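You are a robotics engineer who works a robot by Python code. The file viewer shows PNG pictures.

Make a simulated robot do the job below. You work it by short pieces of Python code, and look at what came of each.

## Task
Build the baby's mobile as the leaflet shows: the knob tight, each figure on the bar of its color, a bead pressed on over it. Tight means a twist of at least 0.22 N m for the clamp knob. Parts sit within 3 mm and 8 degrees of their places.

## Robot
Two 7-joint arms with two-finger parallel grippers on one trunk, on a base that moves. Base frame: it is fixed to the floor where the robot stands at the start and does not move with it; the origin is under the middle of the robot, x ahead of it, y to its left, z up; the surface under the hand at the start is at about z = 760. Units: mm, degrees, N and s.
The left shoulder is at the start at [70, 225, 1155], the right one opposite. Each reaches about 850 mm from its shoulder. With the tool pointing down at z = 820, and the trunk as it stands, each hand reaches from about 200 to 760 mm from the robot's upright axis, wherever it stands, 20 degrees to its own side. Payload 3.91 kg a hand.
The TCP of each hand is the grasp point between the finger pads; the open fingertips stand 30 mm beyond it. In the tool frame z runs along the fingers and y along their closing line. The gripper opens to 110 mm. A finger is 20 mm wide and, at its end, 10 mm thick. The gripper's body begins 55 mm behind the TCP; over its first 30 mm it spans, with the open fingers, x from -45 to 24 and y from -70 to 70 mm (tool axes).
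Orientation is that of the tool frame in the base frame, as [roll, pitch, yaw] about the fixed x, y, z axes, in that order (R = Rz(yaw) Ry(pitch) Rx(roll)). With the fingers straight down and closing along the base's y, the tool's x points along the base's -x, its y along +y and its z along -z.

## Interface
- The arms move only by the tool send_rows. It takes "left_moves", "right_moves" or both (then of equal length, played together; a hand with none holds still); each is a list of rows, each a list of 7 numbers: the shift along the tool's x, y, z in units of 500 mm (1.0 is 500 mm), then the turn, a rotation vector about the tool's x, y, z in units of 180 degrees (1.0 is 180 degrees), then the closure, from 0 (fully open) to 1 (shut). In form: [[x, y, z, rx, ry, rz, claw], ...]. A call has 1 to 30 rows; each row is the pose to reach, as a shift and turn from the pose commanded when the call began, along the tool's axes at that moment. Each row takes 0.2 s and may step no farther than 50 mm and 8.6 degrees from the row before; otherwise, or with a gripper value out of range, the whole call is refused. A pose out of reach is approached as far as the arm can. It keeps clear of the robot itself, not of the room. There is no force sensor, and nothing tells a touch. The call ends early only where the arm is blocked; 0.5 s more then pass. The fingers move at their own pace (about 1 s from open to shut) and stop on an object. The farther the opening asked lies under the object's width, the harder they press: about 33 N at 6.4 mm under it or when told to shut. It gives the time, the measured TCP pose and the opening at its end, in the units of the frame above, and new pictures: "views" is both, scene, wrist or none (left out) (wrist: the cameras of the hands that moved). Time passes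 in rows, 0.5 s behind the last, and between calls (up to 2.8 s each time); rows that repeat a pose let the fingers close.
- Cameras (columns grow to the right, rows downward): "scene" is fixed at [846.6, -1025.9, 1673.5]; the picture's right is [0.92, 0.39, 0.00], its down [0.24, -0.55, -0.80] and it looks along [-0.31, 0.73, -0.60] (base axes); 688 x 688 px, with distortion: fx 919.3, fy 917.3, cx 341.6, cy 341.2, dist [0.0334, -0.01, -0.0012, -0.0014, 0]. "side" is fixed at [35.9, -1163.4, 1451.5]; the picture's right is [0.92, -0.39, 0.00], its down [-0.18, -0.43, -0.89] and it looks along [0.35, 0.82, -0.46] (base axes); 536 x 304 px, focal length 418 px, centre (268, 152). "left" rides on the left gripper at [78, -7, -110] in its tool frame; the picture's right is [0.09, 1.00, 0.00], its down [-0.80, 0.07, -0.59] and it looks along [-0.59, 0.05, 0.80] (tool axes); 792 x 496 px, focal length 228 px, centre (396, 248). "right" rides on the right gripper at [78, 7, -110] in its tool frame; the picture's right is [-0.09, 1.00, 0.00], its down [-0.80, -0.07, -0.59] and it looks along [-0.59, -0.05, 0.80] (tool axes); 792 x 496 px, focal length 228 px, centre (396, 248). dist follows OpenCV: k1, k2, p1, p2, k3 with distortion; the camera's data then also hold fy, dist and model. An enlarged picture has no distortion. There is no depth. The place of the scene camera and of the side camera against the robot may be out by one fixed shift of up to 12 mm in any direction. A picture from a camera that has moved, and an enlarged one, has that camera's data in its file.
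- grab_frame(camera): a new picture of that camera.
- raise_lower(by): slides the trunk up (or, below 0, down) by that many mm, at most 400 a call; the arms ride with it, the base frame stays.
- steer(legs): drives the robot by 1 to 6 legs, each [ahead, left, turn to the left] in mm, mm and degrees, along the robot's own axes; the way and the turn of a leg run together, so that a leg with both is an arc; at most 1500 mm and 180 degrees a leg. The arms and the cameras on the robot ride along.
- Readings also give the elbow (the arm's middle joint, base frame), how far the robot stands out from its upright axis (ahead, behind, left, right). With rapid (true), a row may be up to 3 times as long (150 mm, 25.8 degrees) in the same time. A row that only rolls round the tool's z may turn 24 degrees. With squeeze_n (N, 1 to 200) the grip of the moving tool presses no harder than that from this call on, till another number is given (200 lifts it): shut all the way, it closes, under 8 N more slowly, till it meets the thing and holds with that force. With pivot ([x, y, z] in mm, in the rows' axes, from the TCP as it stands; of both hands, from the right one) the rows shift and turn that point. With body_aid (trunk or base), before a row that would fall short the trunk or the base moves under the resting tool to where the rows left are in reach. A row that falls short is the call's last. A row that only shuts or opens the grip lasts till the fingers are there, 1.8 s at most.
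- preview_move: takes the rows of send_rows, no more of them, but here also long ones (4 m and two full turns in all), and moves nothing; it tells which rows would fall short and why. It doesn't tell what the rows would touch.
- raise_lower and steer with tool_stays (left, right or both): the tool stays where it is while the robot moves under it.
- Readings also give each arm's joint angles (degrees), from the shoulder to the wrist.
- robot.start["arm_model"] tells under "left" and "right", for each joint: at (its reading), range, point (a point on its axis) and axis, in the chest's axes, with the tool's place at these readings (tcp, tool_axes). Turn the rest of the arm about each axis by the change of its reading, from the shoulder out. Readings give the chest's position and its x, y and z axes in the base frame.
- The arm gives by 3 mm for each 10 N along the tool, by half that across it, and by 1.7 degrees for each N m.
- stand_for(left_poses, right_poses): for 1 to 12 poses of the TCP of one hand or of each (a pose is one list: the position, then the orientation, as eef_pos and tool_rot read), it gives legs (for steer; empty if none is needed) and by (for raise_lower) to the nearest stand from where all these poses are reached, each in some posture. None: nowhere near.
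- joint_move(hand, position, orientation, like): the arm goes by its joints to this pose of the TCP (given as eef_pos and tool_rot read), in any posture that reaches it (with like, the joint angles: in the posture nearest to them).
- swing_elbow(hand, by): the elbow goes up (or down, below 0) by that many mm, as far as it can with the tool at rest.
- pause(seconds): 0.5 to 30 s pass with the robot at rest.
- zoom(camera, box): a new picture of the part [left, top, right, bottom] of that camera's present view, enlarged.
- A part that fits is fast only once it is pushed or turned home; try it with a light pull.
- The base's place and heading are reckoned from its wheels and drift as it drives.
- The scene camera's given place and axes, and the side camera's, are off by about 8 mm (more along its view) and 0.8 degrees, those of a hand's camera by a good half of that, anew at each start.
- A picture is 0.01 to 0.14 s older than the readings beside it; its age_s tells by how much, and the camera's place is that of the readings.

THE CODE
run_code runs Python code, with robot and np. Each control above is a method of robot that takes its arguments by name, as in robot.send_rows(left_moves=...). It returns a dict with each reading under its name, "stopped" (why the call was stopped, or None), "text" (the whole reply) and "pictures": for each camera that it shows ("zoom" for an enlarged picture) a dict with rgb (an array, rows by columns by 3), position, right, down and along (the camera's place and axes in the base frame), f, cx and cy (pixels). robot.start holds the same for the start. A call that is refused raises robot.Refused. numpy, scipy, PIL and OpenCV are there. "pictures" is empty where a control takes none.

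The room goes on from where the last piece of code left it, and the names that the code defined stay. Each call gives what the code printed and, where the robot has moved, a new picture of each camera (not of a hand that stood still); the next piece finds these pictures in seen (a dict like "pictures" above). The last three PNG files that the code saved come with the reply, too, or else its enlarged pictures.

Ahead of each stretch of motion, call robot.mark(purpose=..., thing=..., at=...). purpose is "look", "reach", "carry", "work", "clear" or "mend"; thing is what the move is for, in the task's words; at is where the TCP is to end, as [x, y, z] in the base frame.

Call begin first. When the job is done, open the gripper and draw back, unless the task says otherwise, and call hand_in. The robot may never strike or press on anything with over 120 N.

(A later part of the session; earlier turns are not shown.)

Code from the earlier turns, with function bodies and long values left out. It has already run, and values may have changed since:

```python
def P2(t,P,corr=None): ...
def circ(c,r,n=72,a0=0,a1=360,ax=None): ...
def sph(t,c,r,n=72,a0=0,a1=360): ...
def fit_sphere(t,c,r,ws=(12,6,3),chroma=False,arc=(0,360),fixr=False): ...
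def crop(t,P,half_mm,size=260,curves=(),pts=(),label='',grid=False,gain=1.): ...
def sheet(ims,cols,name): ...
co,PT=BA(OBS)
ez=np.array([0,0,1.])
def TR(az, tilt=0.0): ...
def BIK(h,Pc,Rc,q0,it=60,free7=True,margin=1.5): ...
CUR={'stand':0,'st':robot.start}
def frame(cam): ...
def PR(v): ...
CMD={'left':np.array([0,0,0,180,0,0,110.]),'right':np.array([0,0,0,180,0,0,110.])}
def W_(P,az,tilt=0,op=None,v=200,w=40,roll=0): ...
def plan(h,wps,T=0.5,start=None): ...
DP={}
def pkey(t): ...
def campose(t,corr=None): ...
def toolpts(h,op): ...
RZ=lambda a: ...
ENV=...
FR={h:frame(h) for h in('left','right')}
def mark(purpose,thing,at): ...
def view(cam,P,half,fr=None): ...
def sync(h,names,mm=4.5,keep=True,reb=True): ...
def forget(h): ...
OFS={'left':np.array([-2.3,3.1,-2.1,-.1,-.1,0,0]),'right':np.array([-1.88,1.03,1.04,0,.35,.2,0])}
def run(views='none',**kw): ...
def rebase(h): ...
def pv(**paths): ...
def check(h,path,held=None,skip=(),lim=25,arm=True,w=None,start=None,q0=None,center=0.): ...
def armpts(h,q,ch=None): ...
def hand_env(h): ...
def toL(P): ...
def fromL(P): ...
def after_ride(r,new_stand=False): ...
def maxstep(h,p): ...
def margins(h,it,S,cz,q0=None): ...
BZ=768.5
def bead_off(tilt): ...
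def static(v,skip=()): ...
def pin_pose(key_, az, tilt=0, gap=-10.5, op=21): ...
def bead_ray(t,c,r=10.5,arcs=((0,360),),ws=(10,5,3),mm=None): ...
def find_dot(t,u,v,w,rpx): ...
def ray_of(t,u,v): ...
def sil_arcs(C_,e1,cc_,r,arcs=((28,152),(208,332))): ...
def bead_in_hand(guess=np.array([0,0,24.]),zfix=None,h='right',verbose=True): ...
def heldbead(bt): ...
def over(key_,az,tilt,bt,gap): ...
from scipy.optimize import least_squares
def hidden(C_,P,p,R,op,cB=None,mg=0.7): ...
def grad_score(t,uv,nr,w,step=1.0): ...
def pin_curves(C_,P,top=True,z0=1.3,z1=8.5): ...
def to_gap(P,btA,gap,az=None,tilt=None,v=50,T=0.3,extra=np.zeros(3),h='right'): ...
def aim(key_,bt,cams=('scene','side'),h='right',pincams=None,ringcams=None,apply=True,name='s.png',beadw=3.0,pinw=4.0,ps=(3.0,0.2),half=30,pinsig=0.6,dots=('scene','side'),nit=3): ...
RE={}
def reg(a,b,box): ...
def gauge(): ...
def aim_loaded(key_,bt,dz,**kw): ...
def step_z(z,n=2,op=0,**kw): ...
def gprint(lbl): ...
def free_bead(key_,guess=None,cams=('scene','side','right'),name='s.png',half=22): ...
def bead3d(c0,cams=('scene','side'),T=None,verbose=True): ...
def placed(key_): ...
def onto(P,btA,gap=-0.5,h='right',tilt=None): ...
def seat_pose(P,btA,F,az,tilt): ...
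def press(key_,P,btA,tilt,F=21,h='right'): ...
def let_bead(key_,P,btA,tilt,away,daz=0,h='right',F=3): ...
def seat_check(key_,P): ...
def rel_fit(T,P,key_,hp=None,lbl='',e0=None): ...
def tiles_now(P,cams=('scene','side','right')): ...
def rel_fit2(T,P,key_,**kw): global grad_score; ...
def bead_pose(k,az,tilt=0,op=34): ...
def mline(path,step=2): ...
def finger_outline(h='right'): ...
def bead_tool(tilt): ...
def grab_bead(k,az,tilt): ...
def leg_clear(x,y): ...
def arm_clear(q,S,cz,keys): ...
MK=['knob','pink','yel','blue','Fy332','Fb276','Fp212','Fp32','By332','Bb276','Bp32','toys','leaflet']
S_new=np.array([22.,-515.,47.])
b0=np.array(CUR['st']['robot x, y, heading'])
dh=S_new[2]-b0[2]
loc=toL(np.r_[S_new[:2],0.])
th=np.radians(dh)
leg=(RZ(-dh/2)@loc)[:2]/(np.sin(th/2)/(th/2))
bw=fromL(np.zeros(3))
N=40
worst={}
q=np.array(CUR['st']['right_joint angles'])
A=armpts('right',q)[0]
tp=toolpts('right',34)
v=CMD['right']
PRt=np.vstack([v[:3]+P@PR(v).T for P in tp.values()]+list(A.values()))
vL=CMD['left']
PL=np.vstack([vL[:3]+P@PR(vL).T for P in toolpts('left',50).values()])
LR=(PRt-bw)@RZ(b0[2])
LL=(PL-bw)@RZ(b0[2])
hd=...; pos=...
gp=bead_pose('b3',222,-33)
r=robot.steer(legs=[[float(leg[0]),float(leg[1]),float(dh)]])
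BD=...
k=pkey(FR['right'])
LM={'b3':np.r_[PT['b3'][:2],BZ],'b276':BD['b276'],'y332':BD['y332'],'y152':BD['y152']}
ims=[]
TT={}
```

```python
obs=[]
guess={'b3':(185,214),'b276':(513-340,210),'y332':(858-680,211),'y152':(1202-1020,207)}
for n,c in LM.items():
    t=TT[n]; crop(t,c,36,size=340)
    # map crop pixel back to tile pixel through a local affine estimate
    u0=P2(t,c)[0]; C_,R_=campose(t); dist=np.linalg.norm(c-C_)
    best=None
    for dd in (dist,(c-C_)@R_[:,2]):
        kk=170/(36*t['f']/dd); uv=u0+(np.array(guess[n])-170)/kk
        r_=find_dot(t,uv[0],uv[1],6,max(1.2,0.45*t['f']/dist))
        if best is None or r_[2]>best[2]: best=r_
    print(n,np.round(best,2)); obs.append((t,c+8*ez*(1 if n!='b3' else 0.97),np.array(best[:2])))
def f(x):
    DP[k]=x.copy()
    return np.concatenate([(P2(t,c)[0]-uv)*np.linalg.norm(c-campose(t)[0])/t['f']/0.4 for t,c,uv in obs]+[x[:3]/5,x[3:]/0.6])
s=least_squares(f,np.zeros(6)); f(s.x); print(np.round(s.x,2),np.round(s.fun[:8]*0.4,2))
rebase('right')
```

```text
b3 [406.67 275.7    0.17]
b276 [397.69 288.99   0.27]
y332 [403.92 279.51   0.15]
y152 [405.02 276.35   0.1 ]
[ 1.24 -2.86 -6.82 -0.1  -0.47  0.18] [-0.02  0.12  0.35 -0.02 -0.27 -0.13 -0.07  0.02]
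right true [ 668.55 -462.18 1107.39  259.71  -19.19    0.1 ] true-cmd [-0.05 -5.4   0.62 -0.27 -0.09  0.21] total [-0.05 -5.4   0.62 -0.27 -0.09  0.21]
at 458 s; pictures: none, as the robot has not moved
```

```python
Snow=(11,-521,46.2)
for cz in (1320,1300,1280,1260):
    for az,tl in ((222,-30),(222,-34),(226,-37),(222,-40)):
        it=[(bead_pose('b3',az,tl)[:3],TR(az,tl)),(np.array([640,-400,1000.]),TR(az,tl)),(np.array([500,-380,1080.]),TR(az,tl)),(over('p212',az,tl,bead_tool(tl),40),TR(az,tl)),(over('p212',az,tl,bead_tool(tl),-15),TR(az,tl))]
        mg,q=margins('right',it,Snow,cz)
        print(cz,az,tl,np.round(mg),round(arm_clear(q[0],Snow,cz,MK)[0]),np.round(q[0]),np.round(q[3]))
```

```text
1320 222 -30 [-1. 34. 10. 12. 12.] 51 [  62.   16. -145.   12.   -9.   21.  143.] [ 121.   29. -115.  127.  -72.  -14.  189.]
1320 222 -34 [-1. 35.  9. 12. 12.] 51 [  60.   16. -145.   12.   -5.   17.  144.] [ 121.   28. -116.  129.  -72.  -18.  193.]
1320 226 -37 [ 2. 34.  7. 12. 11.] 64 [  58.   19. -121.   12.   -9.   14.  118.] [ 119.   31. -115.  132.  -72.  -24.  189.]
1320 222 -40 [ 9. 32.  6. 11. 11.] 69 [ 53.  23. -84.  19. -16.  -0.  87.] [ 122.   25. -119.  132.  -73.  -25.  199.]
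1300 222 -30 [ 2. 31.  8. 12. 12.] 46 [  63.   17. -130.   12.  -18.   19.  127.] [ 124.   30. -115.  128.  -72.  -10.  189.]
1300 222 -34 [10. 33.  8. 12. 12.] 68 [ 59.  24. -89.  20. -25.   1.  91.] [ 125.   28. -116.  130.  -72.  -15.  193.]
1300 226 -37 [15. 32.  6. 12. 12.] 78 [ 56.  27. -85.  25. -22.   1.  85.] [ 123.   31. -114.  132.  -72.  -20.  189.]
1300 222 -40 [21. 30.  5. 11. 11.] 69 [ 54.  30. -81.  31. -18.  -6.  86.] [ 126.   25. -118.  133.  -73.  -21.  199.]
1280 222 -30 [10. 27.  6. 12. 12.] 67 [ 63.  23. -93.  20. -32.   3.  94.] [ 128.   30. -114.  128.  -72.   -6.  189.]
1280 222 -34 [20. 32.  7. 12. 12.] 69 [ 59.  30. -84.  30. -28.  -5.  89.] [ 128.   29. -115.  130.  -72.  -11.  192.]
1280 226 -37 [24. 31.  6. 11. 12.] 78 [ 57.  33. -83.  34. -24.  -4.  85.] [ 127.   32. -114.  133.  -72.  -16.  189.]
1280 222 -40 [29. 29.  4. 11. 11.] 69 [ 55.  34. -81.  39. -20.  -9.  88.] [ 129.   26. -117.  133.  -73.  -17.  198.]
1260 222 -30 [19. 24.  4. 12. 12.] 70 [ 63.  29. -87.  29. -35.  -4.  91.] [ 131.   30. -113.  128.  -72.   -2.  188.]
1260 222 -34 [27. 29.  5. 11. 12.] 70 [ 61.  34. -84.  37. -30.  -8.  91.] [ 132.   30. -114.  130.  -73.   -7.  192.]
1260 226 -37 [30. 30.  5. 11. 12.] 78 [ 59.  36. -83.  40. -26.  -6.  87.] [ 130.   32. -113.  133.  -73.  -12.  188.]
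1260 222 -40 [35. 28.  4. 11. 11.] 69 [ 56.  38. -82.  45. -22. -11.  90.] [ 133.   27. -115.  133.  -73.  -14.  197.]
at 458 s; pictures: none, as the robot has not moved
```

```python
def fam(v,S,cz,n=40):
    """all postures incl. wrist roll limit: best margin"""
    ch=(np.array([S[0],S[1],cz])+RZ(S[2])@np.array([6.5,-1,0]),RZ(S[2]))
    Pc=ch[1].T@(v[:3]-ch[0]); Rc=ch[1].T@PR(v)
    rg=np.array(robot.start['arm_model']['right']['range']); rs=np.random.RandomState(0)
    q0=rg[:,0]+(rg[:,1]-rg[:,0])*rs.uniform(0.1,0.9,(n,7))
    out=BIK('right',np.tile(Pc,(n,1)),np.tile(Rc,(n,1,1)),q0,it=80,free7=False,margin=1.5)
    q,e=out[0],out[1]; e=np.asarray(e).reshape(n,-1).max(1)
    m=np.minimum(q-rg[:,0],rg[:,1]-q).min(1); ok=e<0.5
    if not ok.any(): return None
    i=np.argmax(np.where(ok,m,-9)); return round(m[i]),np.round(q[i]).astype(int).tolist()
for cz in (1290,1265):
    for tl in (-28,-34):
        for az in (235,245,255,265):
            v=np.r_[over('p212',az,tl,bead_tool(tl),35),az,tl,0,0]; v2=np.r_[over('p212',az,tl,bead_tool(tl),-15),az,tl,0,0]
            print(cz,tl,az,'pick',fam(bead_pose('b3',az,tl),Snow,cz),'over',fam(v,Snow,cz),'press',fam(v2,Snow,cz))
```

```text
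1290 -28 235 pick (13, [51, 11, 31, 15, 0, -43, -40]) over (3, [116, 40, -105, 128, -74, -11, 169]) press (9, [5, 5, -22, 131, -1, -106, 15])
1290 -28 245 pick None over (12, [112, 45, -102, 129, -72, -10, 155]) press (15, [102, 46, -102, 128, -69, -20, 151])
1290 -28 255 pick None over (15, [110, 50, -100, 129, -68, -8, 140]) press (16, [99, 50, -99, 128, -66, -17, 136])
1290 -28 265 pick None over (17, [105, 54, -96, 127, -67, -5, 126]) press (18, [94, 54, -93, 126, -65, -13, 121])
1290 -34 235 pick (26, [45, 5, 42, 28, 0, -43, -50]) over (6, [9, 6, -23, 136, 0, -109, 16]) press (11, [15, 26, -44, 133, 44, -101, -1])
1290 -34 245 pick (12, [52, 11, 48, 14, 0, -43, -64]) over (11, [107, 49, -98, 133, -72, -19, 154]) press (13, [92, 50, -93, 131, -71, -30, 148])
1290 -34 255 pick None over (12, [99, 55, -90, 132, -69, -16, 137]) press (13, [81, 55, -82, 131, -68, -27, 130])
1290 -34 265 pick None over (13, [91, 59, -82, 131, -68, -12, 122]) press (15, [73, 58, -73, 129, -66, -21, 114])
1265 -28 235 pick (28, [47, 5, 35, 30, 6, -51, -47]) over (2, [121, 40, -105, 128, -74, -6, 170]) press (4, [110, 40, -104, 128, -74, -16, 168])
1265 -28 245 pick (20, [51, 9, 37, 22, 0, -52, -54]) over (12, [118, 45, -102, 129, -72, -5, 156]) press (13, [107, 45, -102, 128, -71, -15, 153])
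1265 -28 255 pick None over (15, [116, 49, -101, 129, -69, -3, 142]) press (16, [105, 50, -100, 128, -67, -12, 138])
1265 -28 265 pick None over (17, [112, 53, -98, 127, -67, 0, 128]) press (17, [98, 54, -93, 127, -67, -10, 123])
1265 -34 235 pick (33, [39, 10, 24, 36, -16, -46, -21]) over (2, [109, 42, -93, 132, -82, -17, 170]) press (9, [3, 3, -20, 135, -10, -104, 21])
1265 -34 245 pick (28, [47, 6, 45, 30, -3, -52, -58]) over (11, [113, 48, -99, 133, -72, -14, 156]) press (12, [100, 49, -96, 132, -71, -24, 152])
1265 -34 255 pick (12, [54, 13, 49, 14, -1, -51, -73]) over (11, [106, 54, -92, 133, -70, -11, 140]) press (12, [91, 55, -87, 132, -69, -22, 134])
1265 -34 265 pick None over (13, [99, 58, -86, 131, -68, -7, 125]) press (14, [83, 59, -79, 130, -67, -17, 118])
at 458 s; pictures: none, as the robot has not moved
```

```python
ofs=OFS['right'].copy()
r=robot.raise_lower(by=-150)
after_ride(r,False)
OFS['right'][:]=0; OFS['left'][:]=0
CMD['right'][:6]+=ofs[:6]; OFS['right'][:6]=ofs[:6]
print(CMD['right'],OFS['right'])
AZ,TL=232,-33
gp=bead_pose('b3',AZ,TL); Rg=TR(AZ,TL); pre=gp[:3]-30*Rg[:,2]
p2=plan('right',[W_((712,-365,885),240,-30,34,v=170),W_(gp[:3]-62*Rg[:,2],AZ,TL,34,v=150),W_(pre,AZ,TL,34,v=55)],T=0.45)
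print(len(p2),maxstep('right',p2))
hand_env('left') if False else None
ENV.pop('Lh',None)
check('right',np.vstack([p2,gp]),lim=70)
pv(right=np.vstack([p2,gp]))
```

```text
left [ 14.9  28.7 931.8   1.3  -0.1   0.2  50. ] [114.7, 74.6, -132.7, 111.3, -70.2, -1.2, -100.9]
right [ 668.9 -454.6  957.5  260.1  -19.1    0.1   34. ] [52.2, 77.7, -56.0, 91.0, -69.3, 0.2, 65.6]
[12.2, -518.7, 46.4] [15.1, -515.3, 1266.8] None
[ 668.83442644 -459.97226232  958.0917339   259.81191463  -19.18816983    0.30482692   34.        ] [-0.0524927  -5.39648611  0.62474387 -0.2670722  -0.08728833  0.21037147  0.        ]
12 (np.float64(33.2), np.float64(5.82))
right 13 rows; near: [(('finger', 'table'), (1.3, 13.0)), (('finger', 'b3'), (6.3, 13.0)), (('cam', 'toys'), (11.9, 13.0)), (('body', 'toys'), (16.5, 13.0)), (('finger', 'toys'), (34.9, 6.3)), (('finger', 'leaflet'), (59.7, 13.0)), (('body', 'Fy332'), (59.9, 10.0)), (('cam', 'table'), (61.9, 13.0)), (('body', 'table'), (65.0, 13.0)), (('body', 'b3'), (69.6, 13.0))] ikerr 0.0 q [ 56.  31. -64.  28. -36.  -6.  64.]
preview 13 rows: every row is in reach
at 461 s; pictures: scene, right, left, side
```

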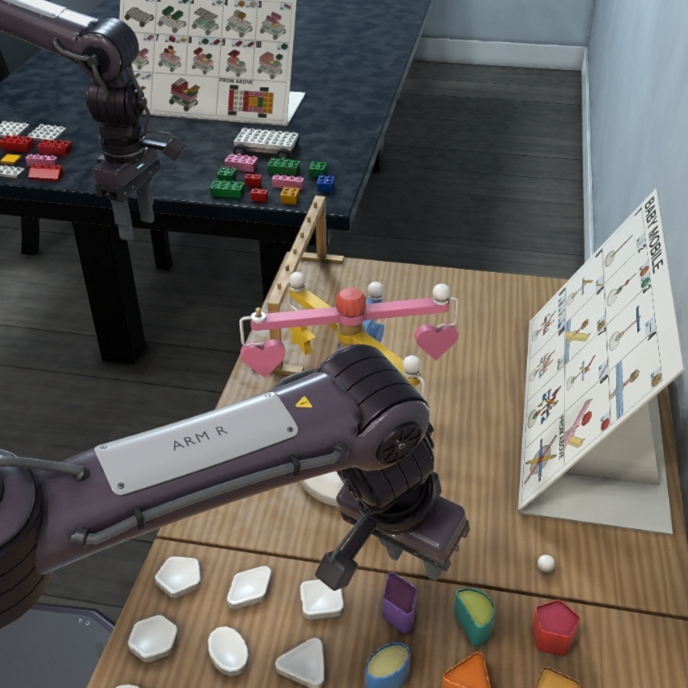

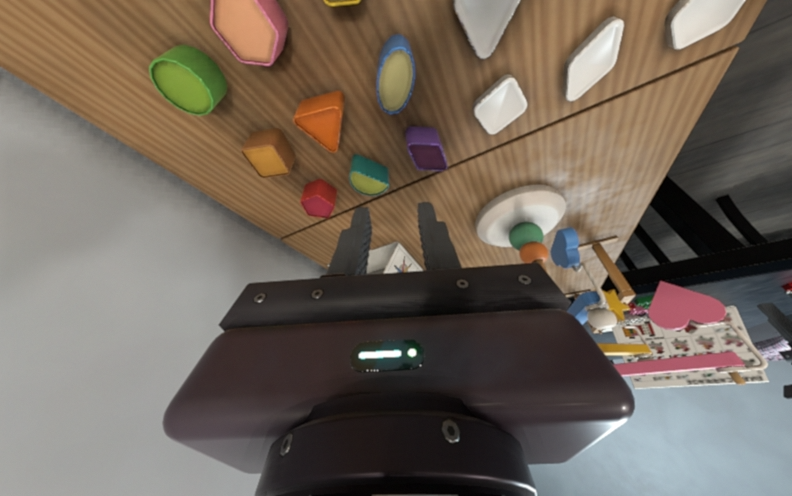

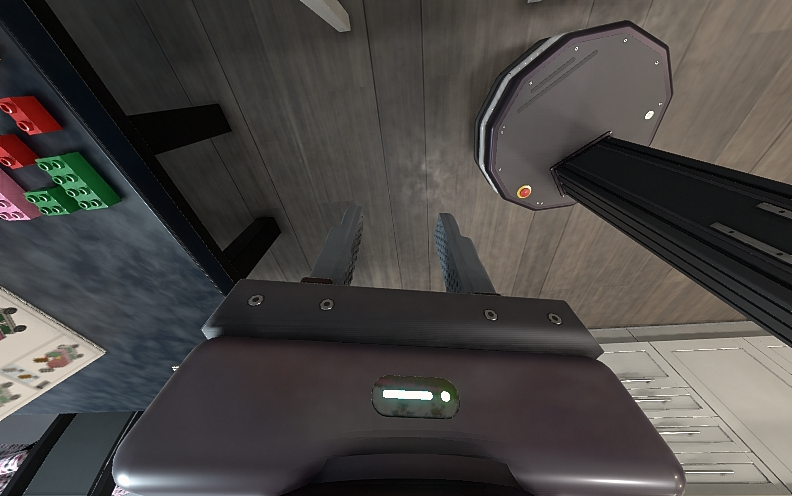

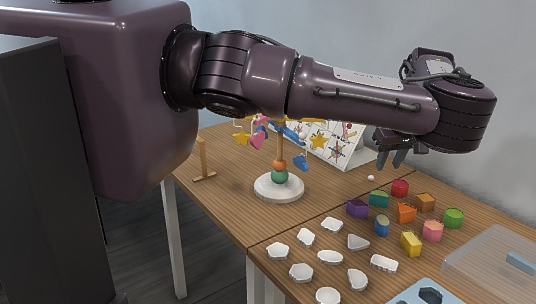

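```python
FR['right']=frame('right')
ims=[]
for c in (np.array([635,-410,785.]),np.array([715,-390,785.])):
    for cam in ('scene','side','right'):
        t=view(cam,c,55,FR['right'] if cam=='right' else None)
        ims.append(crop(t,c,50,size=420,curves=[circ(np.r_[c[:2],z],25,24) for z in (760.3,800,810)],gain=1.2))
sheet(ims,3,'s.png')
for az,tl in ((232,-30),(228,-29),(225,-30)):
    g_=bead_pose('b3',az,tl); R_=TR(az,tl)
    p_=plan('right',[W_((712,-365,890),240,-28,34,v=170),W_(g_[:3]-62*R_[:,2],az,tl,34,v=150),W_(g_[:3],az,tl,34,v=55)],T=0.45)
    check('right',p_,lim=60); pv(right=p_)
```

```text
right 15 rows; near: [(('finger', 'table'), (1.2, 15.0)), (('finger', 'b3'), (6.3, 13.7)), (('cam', 'toys'), (19.8, 15.0)), (('body', 'toys'), (19.9, 15.0)), (('finger', 'toys'), (37.5, 6.3)), (('body', 'Fy332'), (59.9, 9.7)), (('finger', 'leaflet'), (59.9, 15.0))] ikerr 0.0 q [ 59.  26. -65.  19. -39.  -4.  62.]
preview 15 rows: every row is in reach
right 15 rows; near: [(('finger', 'table'), (1.2, 15.0)), (('finger', 'b3'), (6.4, 15.0)), (('body', 'toys'), (21.2, 15.0)), (('cam', 'toys'), (22.3, 15.0)), (('finger', 'toys'), (38.0, 6.3)), (('body', 'Fy332'), (53.0, 9.0))] ikerr 0.0 q [ 59.  26. -65.  20. -39.  -8.  66.]
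preview 15 rows: every row is in reach
right 15 rows; near: [(('finger', 'table'), (1.2, 15.0)), (('finger', 'b3'), (6.3, 13.7)), (('body', 'toys'), (20.4, 15.0)), (('cam', 'toys'), (20.5, 15.0)), (('finger', 'toys'), (37.9, 6.3)), (('body', 'Fy332'), (47.7, 9.0))] ikerr 0.0 q [ 57.  28. -64.  26. -37. -11.  70.]
preview 15 rows: every row is in reach
at 461 s; pictures: scene, side, s.png
```

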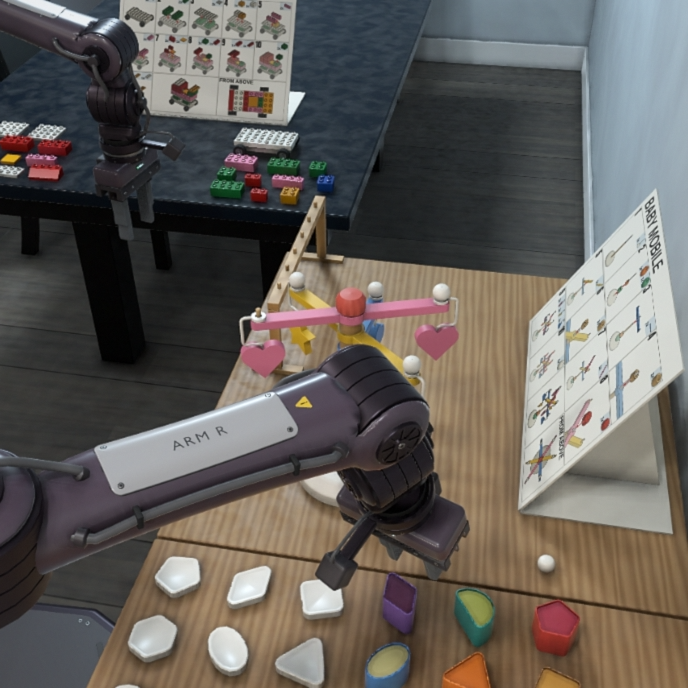

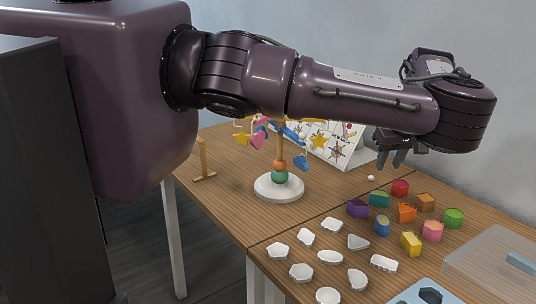

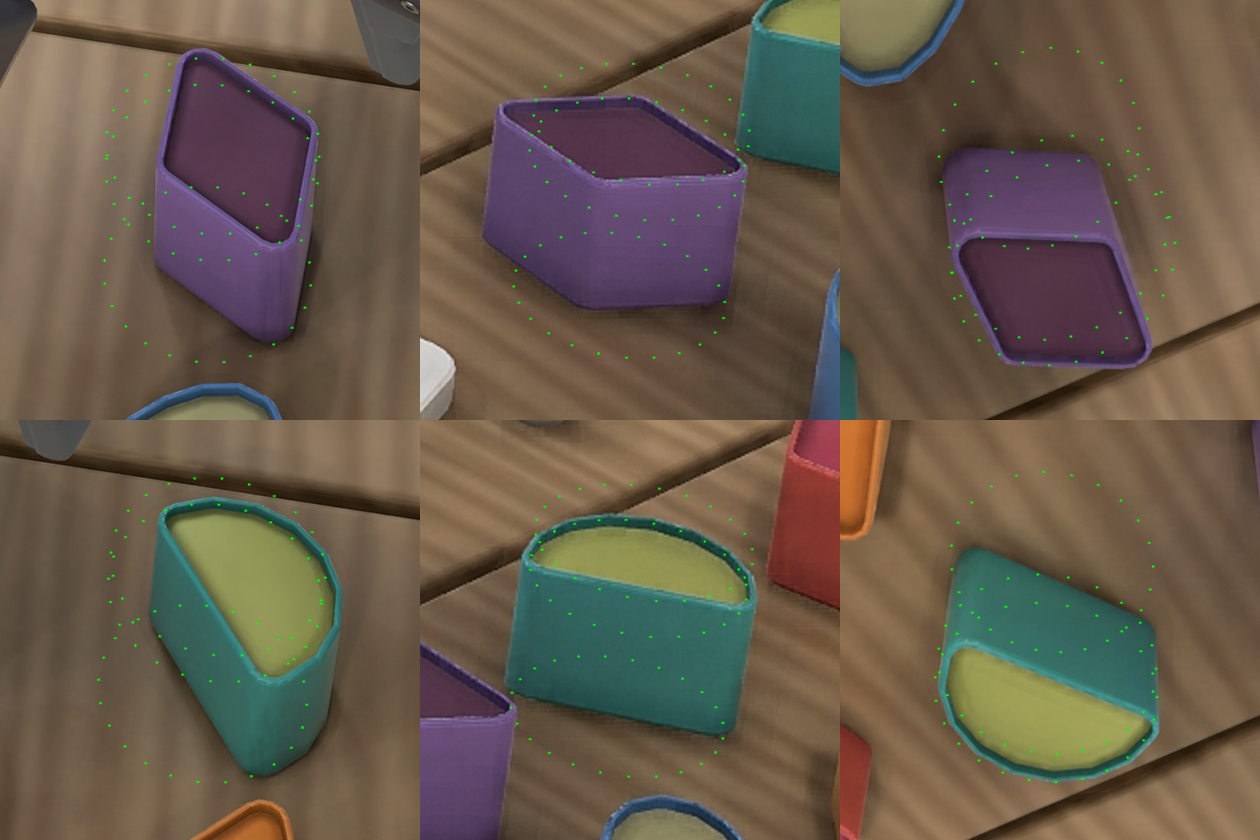

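```python
AZ,TL=230,-32
gp=bead_pose('b3',AZ,TL); Rg=TR(AZ,TL); pre=gp[:3]-30*Rg[:,2]
p2=plan('right',[W_((712,-365,888),239,-29,34,v=170),W_(gp[:3]-62*Rg[:,2],AZ,TL,34,v=150),W_(pre,AZ,TL,34,v=55)],T=0.45)
check('right',np.vstack([p2,gp]),lim=60)
run(right=p2)
forget('right')
sync('right',['b3'],mm=7)
c=np.r_[PT['b3'][:2],BZ]; t=view('right',c,25,FR['right']); cf,rf,ef=fit_sphere(t,c,10.5)
C_=campose(t)[0]; L=np.linalg.norm(c-C_); print('radius',rf,'depth error',L*(10.42/rf-1))
ims=[crop(t,c,30,size=460,curves=[sph(t,c,10.5)],pts=[PT['b3']],gain=1.4)]
for cam in ('scene','side'):
    t=view(cam,c+[-10,-12,22],50,None); ims.append(crop(t,c+[-10,-12,22],42,size=460,curves=finger_outline()+[sph(t,c,10.5,30)],gain=1.4))
sheet(ims,3,'s.png')
```

```text
right 13 rows; near: [(('finger', 'table'), (1.3, 13.0)), (('finger', 'b3'), (6.3, 13.0)), (('cam', 'toys'), (14.6, 13.0)), (('body', 'toys'), (17.8, 13.0)), (('finger', 'toys'), (36.2, 6.3)), (('body', 'Fy332'), (56.1, 9.7)), (('finger', 'leaflet'), (59.9, 13.0))] ikerr 0.0 q [ 56.  30. -64.  28. -36.  -8.  66.]
right t 464.2 meas [ 759.33 -283.    817.06  230.38  -31.6    -0.21] err [-2.84  4.96 -0.38  0.38  0.4  -0.21] op 33.9 q [52.3, 39.1, -59.6, 45.9, -39.7, -14.6, 70.5] cz 1268.0
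b3 [5.79 0.88] 6.93  | 
dp [-5.68 -0.84 -0.13  0.01 -0.03 -0.01] res [0.1]
right true [ 763.93 -288.04  815.34  230.43  -31.65   -0.18] true-cmd [ 1.76 -0.07 -2.1   0.43  0.35 -0.18] total [ 1.71 -5.47 -1.48  0.16  0.26  0.03]
radius 10.263804915477523 depth error 2.871690974535074
at 464 s; pictures: scene, right, side, obs.png, s.png
```

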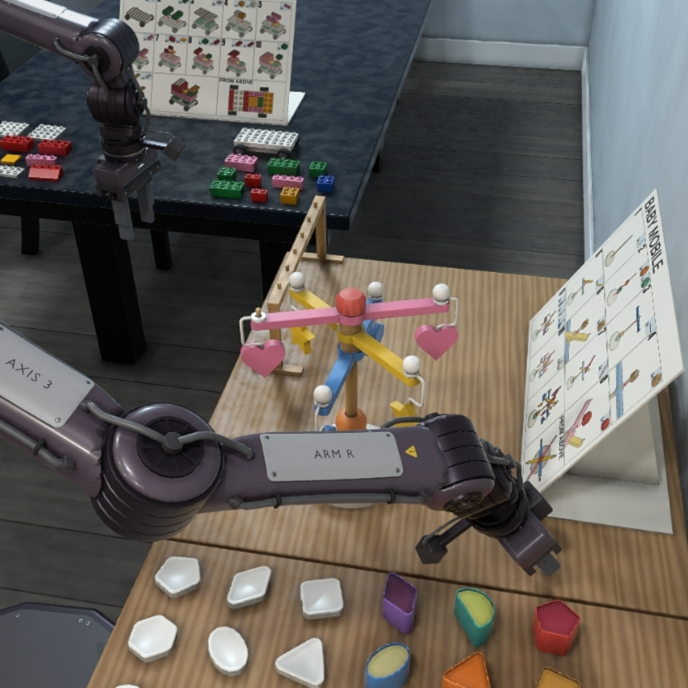

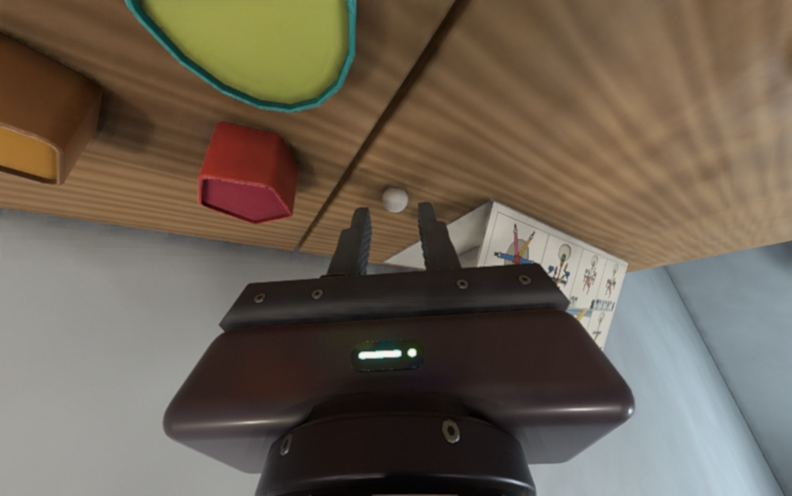

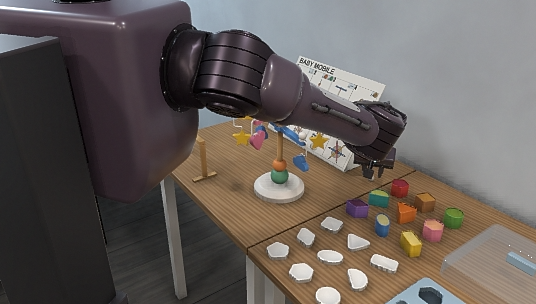

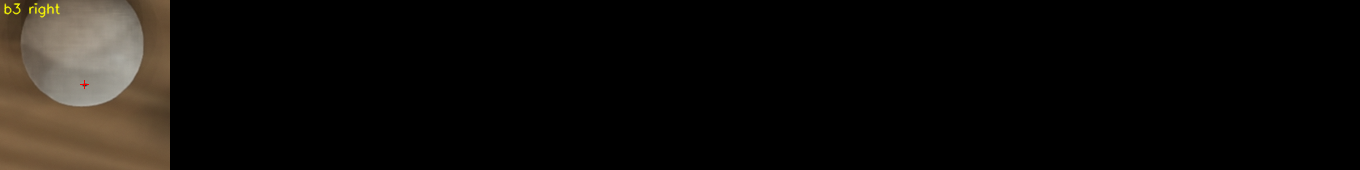

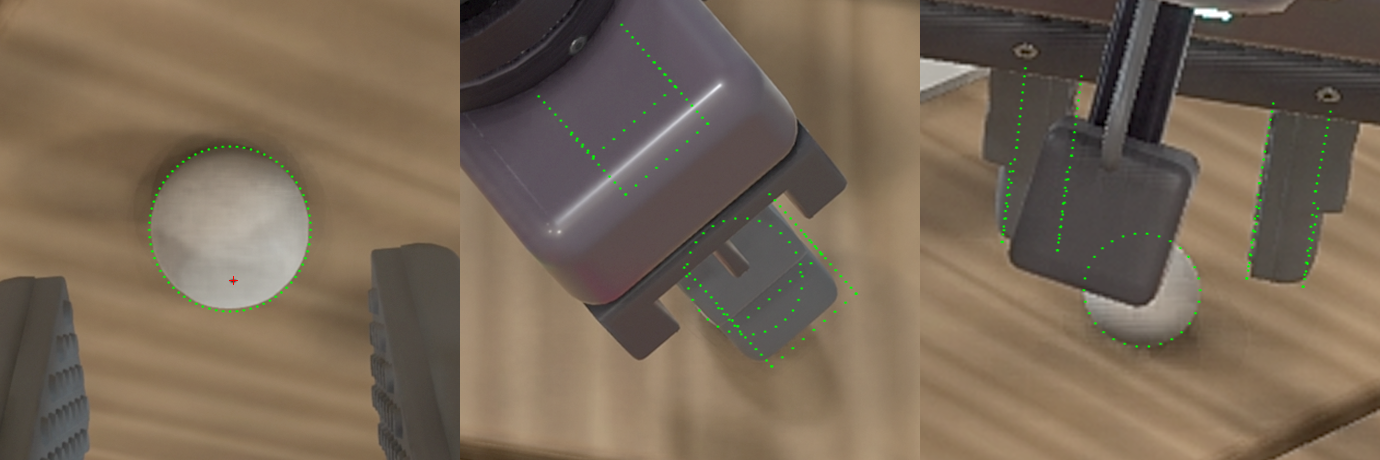

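```python
ray=(c-C_)/L
CMD['right'][:3]-=2.4*ray; OFS['right'][:3]-=2.4*ray
bt=grab_bead('b3',AZ,TL)
c0_=CMD['right'][:3].copy()
AZP=250
P_=over('p212',AZP,TL,bt,17); print(P_)
wps=[W_(c0_-Rg[:,2]*55+[0,0,6],AZ,TL,0,v=130),W_((680,-385,940),236,TL,0,v=220),W_((560,-400,1050),244,TL+2,0,v=220),W_((440,-325,1112),249,TL+2,0,v=200),W_(P_+[3,-3,22],AZP,TL,0,v=160),W_(P_,AZP,TL,0,v=40)]
pa=plan('right',wps,T=0.45)
print(len(pa),maxstep('right',pa)); check('right',pa,held=heldbead(bt),lim=50)
print([ (lambda f: f and f[0])(fam(v,Snow,1268,n=16)) for v in pa[::2]])
pv(right=np.vstack([pa,np.r_[over('p212',AZP,TL,bt,-18),AZP,TL,0,0]]))
```

```text
right t 466.4 meas [ 772.73 -269.31  791.16  230.18  -31.9    -0.01] err [ 0.34  6.48 -0.84  0.18  0.1  -0.01] op 19.4 q [55.4, 30.4, -61.3, 29.7, -36.4, -9.8, 64.9] cz 1268.0
bead tool [ 4.67  0.01 25.52] by radius [ 4.39 -0.01 26.06] world [ 778.36 -261.21  766.66] e 0.38 axis lean deg (x,y) [1.9 1.2] dot 0.21
[ 398.12047942 -270.41600683 1091.02330228]
21 (np.float64(42.6), np.float64(2.14))
right 21 rows; near: [(('held', 'table'), (-2.5, 0.0)), (('finger', 'table'), (1.3, 0.0)), (('held', 'pink'), (13.8, 21.0)), (('cam', 'toys'), (14.6, 0.0)), (('body', 'toys'), (17.8, 0.0)), (('finger', 'pink'), (18.8, 21.0)), (('held', 'Fp212'), (25.3, 21.0)), (('finger', 'Fp212'), (29.0, 21.0))] ikerr 0.0 q [ 89.  50. -76. 131. -82. -19. 144.]
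[33, 50, 47, 42, 32, 20, 12, 10, 12, 12, 12]
preview 22 rows: every row is in reach
at 466 s; pictures: scene, right, side, s.png
```

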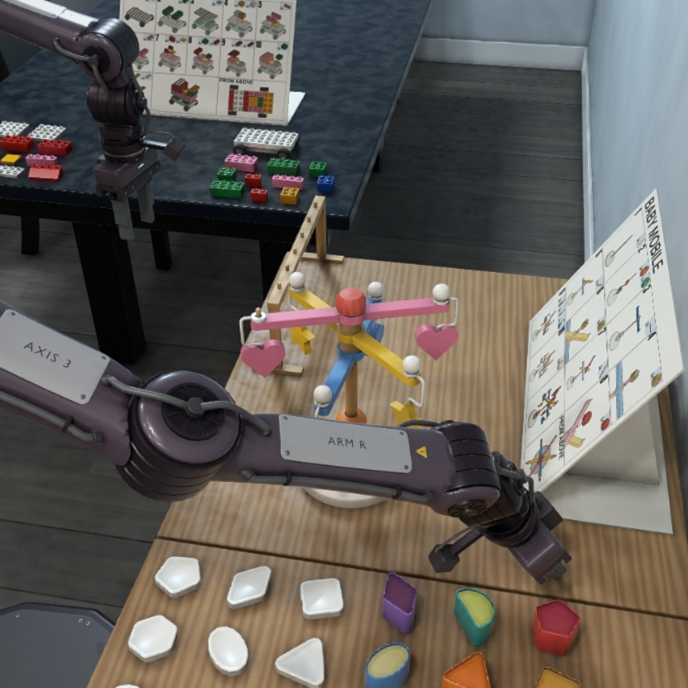

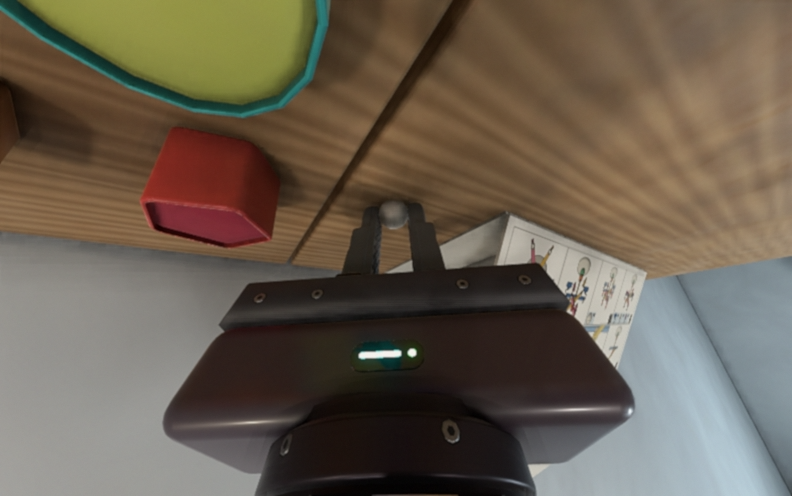

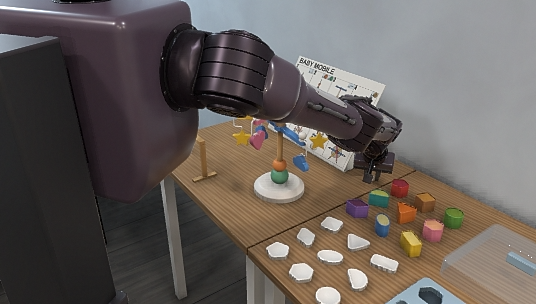

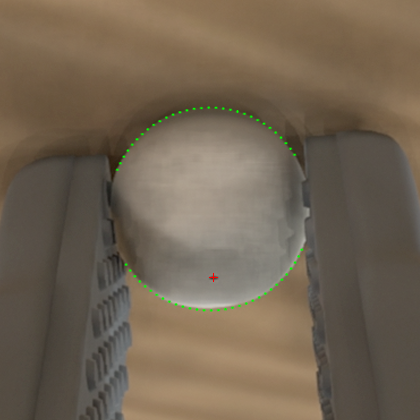

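```python
mark('carry','bead',over('p212',AZP,TL,bt,-10))
run(right=pa)
P=PT['p212']
FR['right']=frame('right')
ims=[]
for cam in ('right','scene','side'):
    t=view(cam,P+8*ez,40,FR['right'] if cam=='right' else None)
    ims.append(crop(t,P+8*ez,36,size=460,curves=[circ(P,2.1,24),circ(P-10.5*ez,9.05,40),sph(t,CMD['right'][:3]+PR(CMD['right'])@bt,10.5,40)],gain=1.2))
sheet(ims,3,'s.png')
```

```text
right t 471.8 meas [ 396.06 -263.59 1091.    249.68  -32.     -0.21] err [-2.06  6.83 -0.03 -0.32  0.   -0.21] op 19.4 q [100.3, 50.5, -89.4, 131.5, -74.5, -16.6, 146.4] cz 1272.9
at 472 s; pictures: scene, right, side, s.png
```

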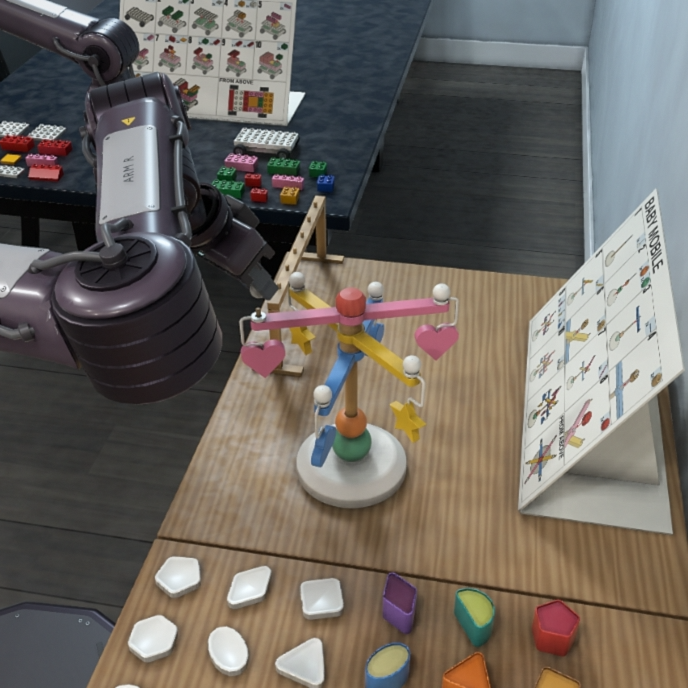

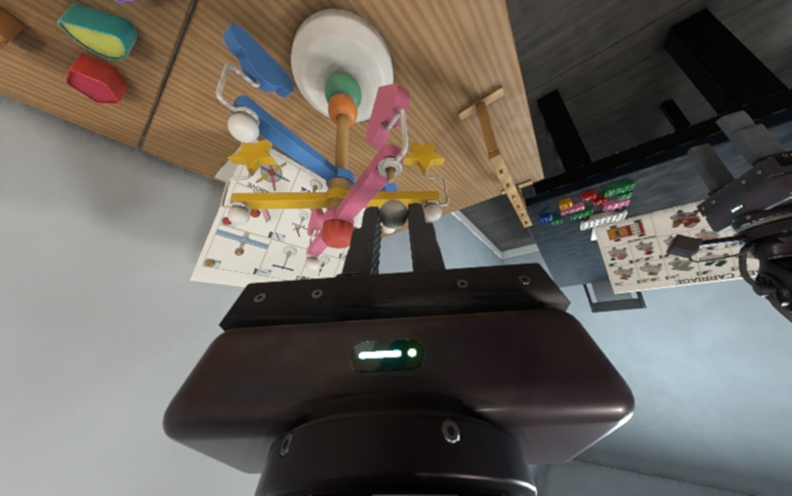

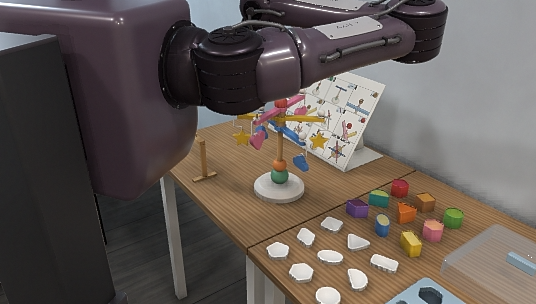

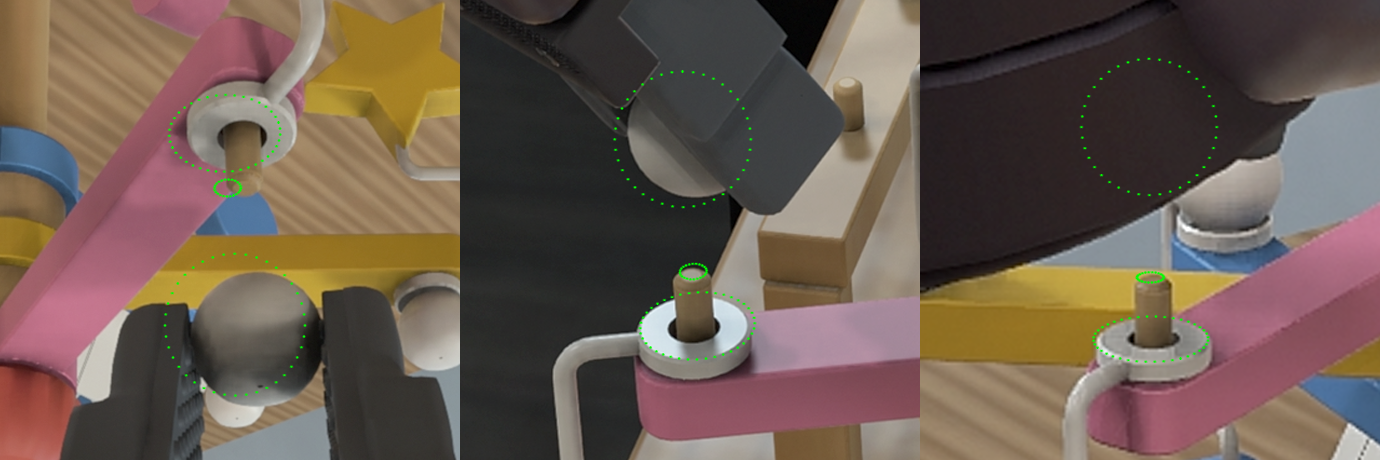

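```python
KW=dict(cams=('scene',),pincams=('right','scene','side'),ringcams=('right','scene','side'),ps=(5.0,0.35),dots=())
btA,PA=aim('p212',bt,beadw=4,pinw=5,pinsig=0.9,apply=True,**KW)
PT['p212']=PA.copy()
btA,PA=aim('p212',btA,beadw=1.0,pinw=1.0,pinsig=0.5,nit=4,apply=True,**KW)
```

```text
bead tool [ 4.63 -0.01 25.52] by radius [ 3.94 -0.08 26.84] world [ 400.44 -255.4  1066.72] e 0.23 axis lean deg (x,y) [0.7 0.7] dot 0.28
scene bead [ 1.8 -1.8] 3.0 | right ring [-0.7 -3.1] 2.2 | scene ring [-0.8  0.4] 1.6 | side ring [ 0.  -0.4] 1.2 | 
res [('scene', 'bead', 20, 0.14), ('right', 'pin', 42, 0.12), ('scene', 'pin', 63, 0.15), ('side', 'pin', 46, 0.57), ('right', 'ring', 44, 0.16), ('scene', 'ring', 37, 0.16), ('side', 'ring', 42, 0.19)] dots []
x [-3.11 -0.04 -3.19 -0.08 -0.01 -0.   -0.03 -0.88 -0.2  -0.05 -0.02 -0.24] bead-pin [ 0.74  2.81 26.33] +- [0.25 0.5  0.48] pin [ 401.35 -262.31 1041.65]
right true [ 398.86 -268.47 1091.94  249.81  -32.25   -0.16] true-cmd [ 0.74  1.95  0.92 -0.19 -0.25 -0.16] total [ 1.13 -5.01  0.78 -0.02  0.01 -0.12]
bead tool [ 4.72 -0.   25.35] by radius [ 3.94 -0.08 26.84] world [ 400.37 -255.56 1066.82] e 0.23 axis lean deg (x,y) [0.7 0.6] dot 0.27
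scene bead [ 0.2 -0.2] 1.6 | right ring [ 0.  -0.1] 1.7 | scene ring [-0.2  0. ] 1.5 | side ring [ 0.  -0.4] 1.3 | 
res [('scene', 'bead', 19, 0.15), ('right', 'pin', 44, 0.11), ('scene', 'pin', 63, 0.16), ('side', 'pin', 46, 0.58), ('right', 'ring', 44, 0.14), ('scene', 'ring', 36, 0.15), ('side', 'ring', 42, 0.17)] dots []
x [-3.16 -0.1  -2.88 -0.06 -0.01 -0.    0.01 -0.08 -0.2   0.   -0.   -0.19] bead-pin [ 0.8   2.93 26.21] +- [0.25 0.5  0.49] pin [ 401.37 -262.39 1041.65]
right true [ 399.01 -268.26 1091.73  249.81  -32.23   -0.16] true-cmd [ 0.15  0.21 -0.21 -0.    0.02  0.  ] total [ 1.27 -4.81  0.57 -0.02  0.03 -0.12]
at 472 s; pictures: s.png
```

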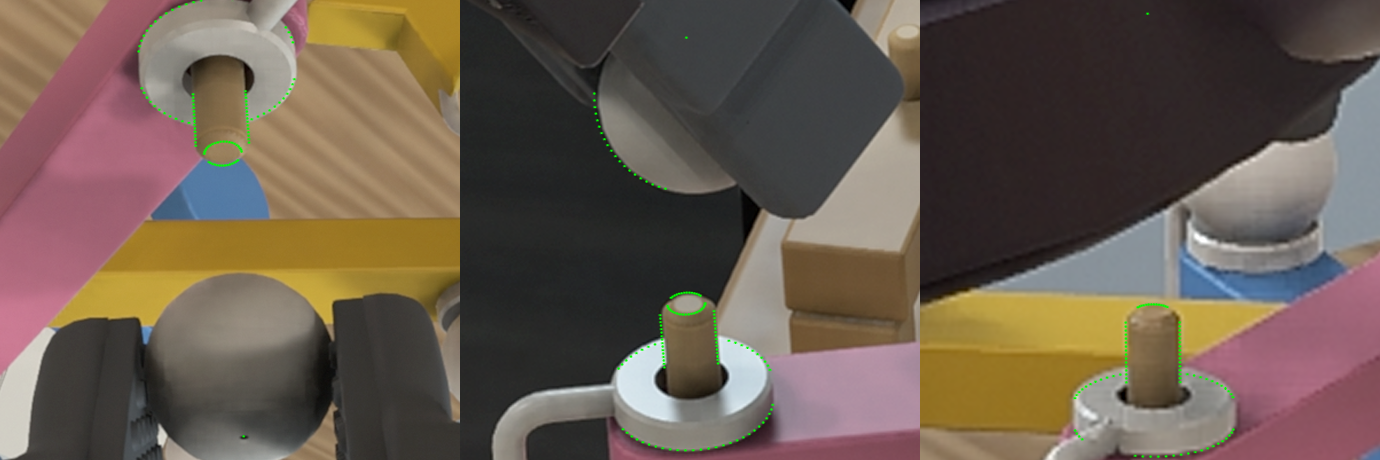

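```python
PT['p212']=PA.copy(); RE['p212']=aim.ring
pa=onto(PA,btA,0.8,tilt=TL); print(len(pa))
run(right=pa)
btA,PA=aim('p212',btA,beadw=2.5,pinw=2.5,pinsig=0.3,nit=4,**KW)
```

```text
4
right t 473.0 meas [ 395.56 -266.99 1074.9   249.68  -32.     -0.21] err [-2.62  4.09  0.54 -0.13  0.   -0.21] op 19.4 q [98.0, 51.2, -90.7, 132.2, -72.8, -19.6, 145.4] cz 1272.9
bead tool [ 4.84 -0.01 25.17] by radius [ 4.15 -0.07 26.49] world [ 399.91 -258.19 1050.24] e 0.27 axis lean deg (x,y) [0.6 0.8] dot 0.27
scene bead [0. 0.] 2.1 | right ring [0.9 0.1] 2.3 | scene ring [-0.2 -0.2] 1.4 | side ring [-0.4 -0.8] 1.2 | 
res [('scene', 'bead', 20, 0.03), ('right', 'pin', 20, 0.09), ('scene', 'pin', 18, 0.11), ('side', 'pin', 27, 0.62), ('right', 'ring', 44, 0.18), ('scene', 'ring', 38, 0.07), ('side', 'ring', 42, 0.13)] dots []
x [-3.82 -0.83 -3.71  0.02 -0.04 -0.03  0.07 -0.01 -0.13 -0.08 -0.02 -0.21] bead-pin [ 0.46 -0.96  9.09] +- [0.17 0.37 0.39] pin [ 401.44 -262.4  1041.57]
right true [ 398.78 -271.98 1074.5   249.84  -32.12   -0.09] true-cmd [ 0.6  -0.9   0.14  0.03 -0.12 -0.09] total [ 1.87 -5.71  0.71  0.   -0.09 -0.22]
at 473 s; pictures: scene, right, side, s.png
```

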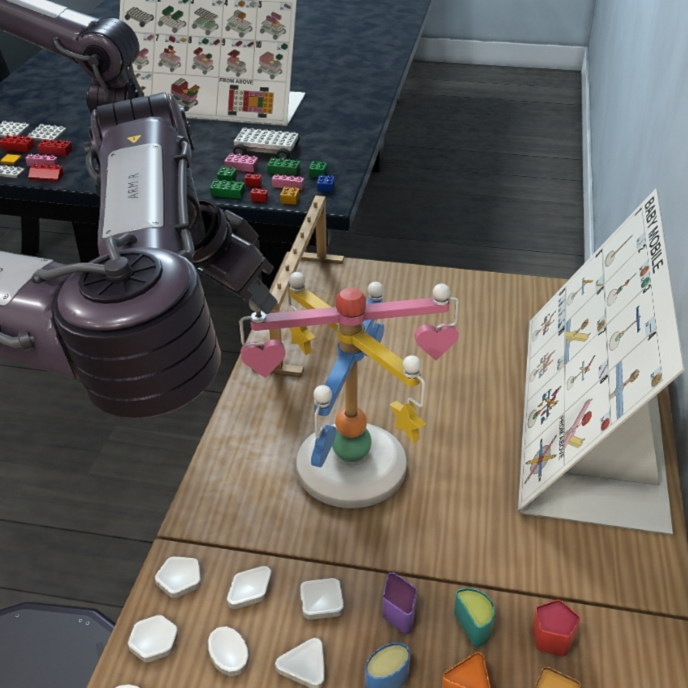

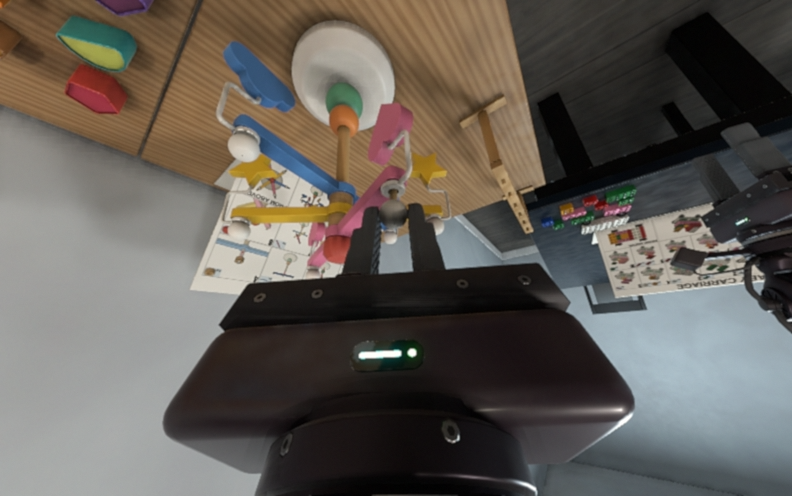

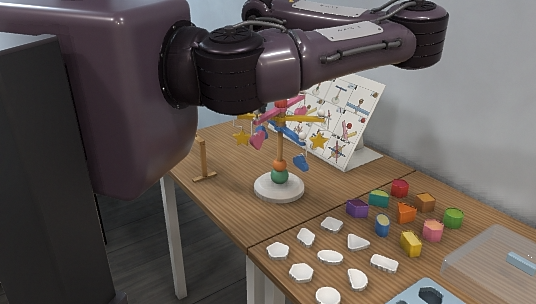

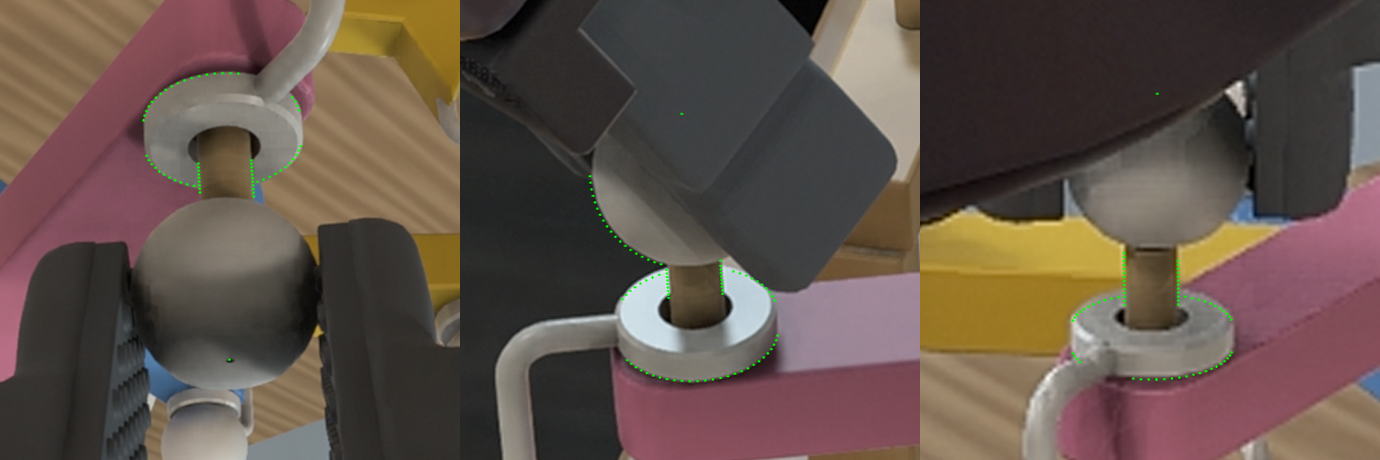

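```python
press('p212',PA,btA,TL)
s=seat_pose(PA,btA,3,CMD['right'][3],TL); R=TR(CMD['right'][3],TL)
for away in ((0,-20,0),(15,-25,0)):
    v=np.r_[s-R[:,2]*10+ez*26+np.array(away,float),CMD['right'][3]+3,TL,0,34]
    print(away,np.round(v),fam(v,Snow,1272))
```

```text
5 rows
right t 474.1 meas [ 395.46 -265.39 1061.5   249.88  -32.2     0.19] err [-3.32  4.24  4.66  0.04 -0.2   0.19] op 19.4 q [96.1, 50.6, -91.8, 131.2, -71.5, -22.1, 144.1] cz 1272.6
bead tool [ 5.67  0.12 25.06] by radius [ 8.81  0.41 19.05] world [ 398.53 -258.11 1037.05] e 0.65 axis lean deg (x,y) [ 6.7 14.4] dot 0.27
(0, -20, 0) [ 397. -296. 1097.  253.  -32.    0.   34.] (8, [106, 57, -94, 136, -71, -13, 143])
(15, -25, 0) [ 412. -301. 1097.  253.  -32.    0.   34.] (9, [103, 60, -92, 135, -71, -12, 138])
at 474 s; pictures: scene, right, side, press.png
```

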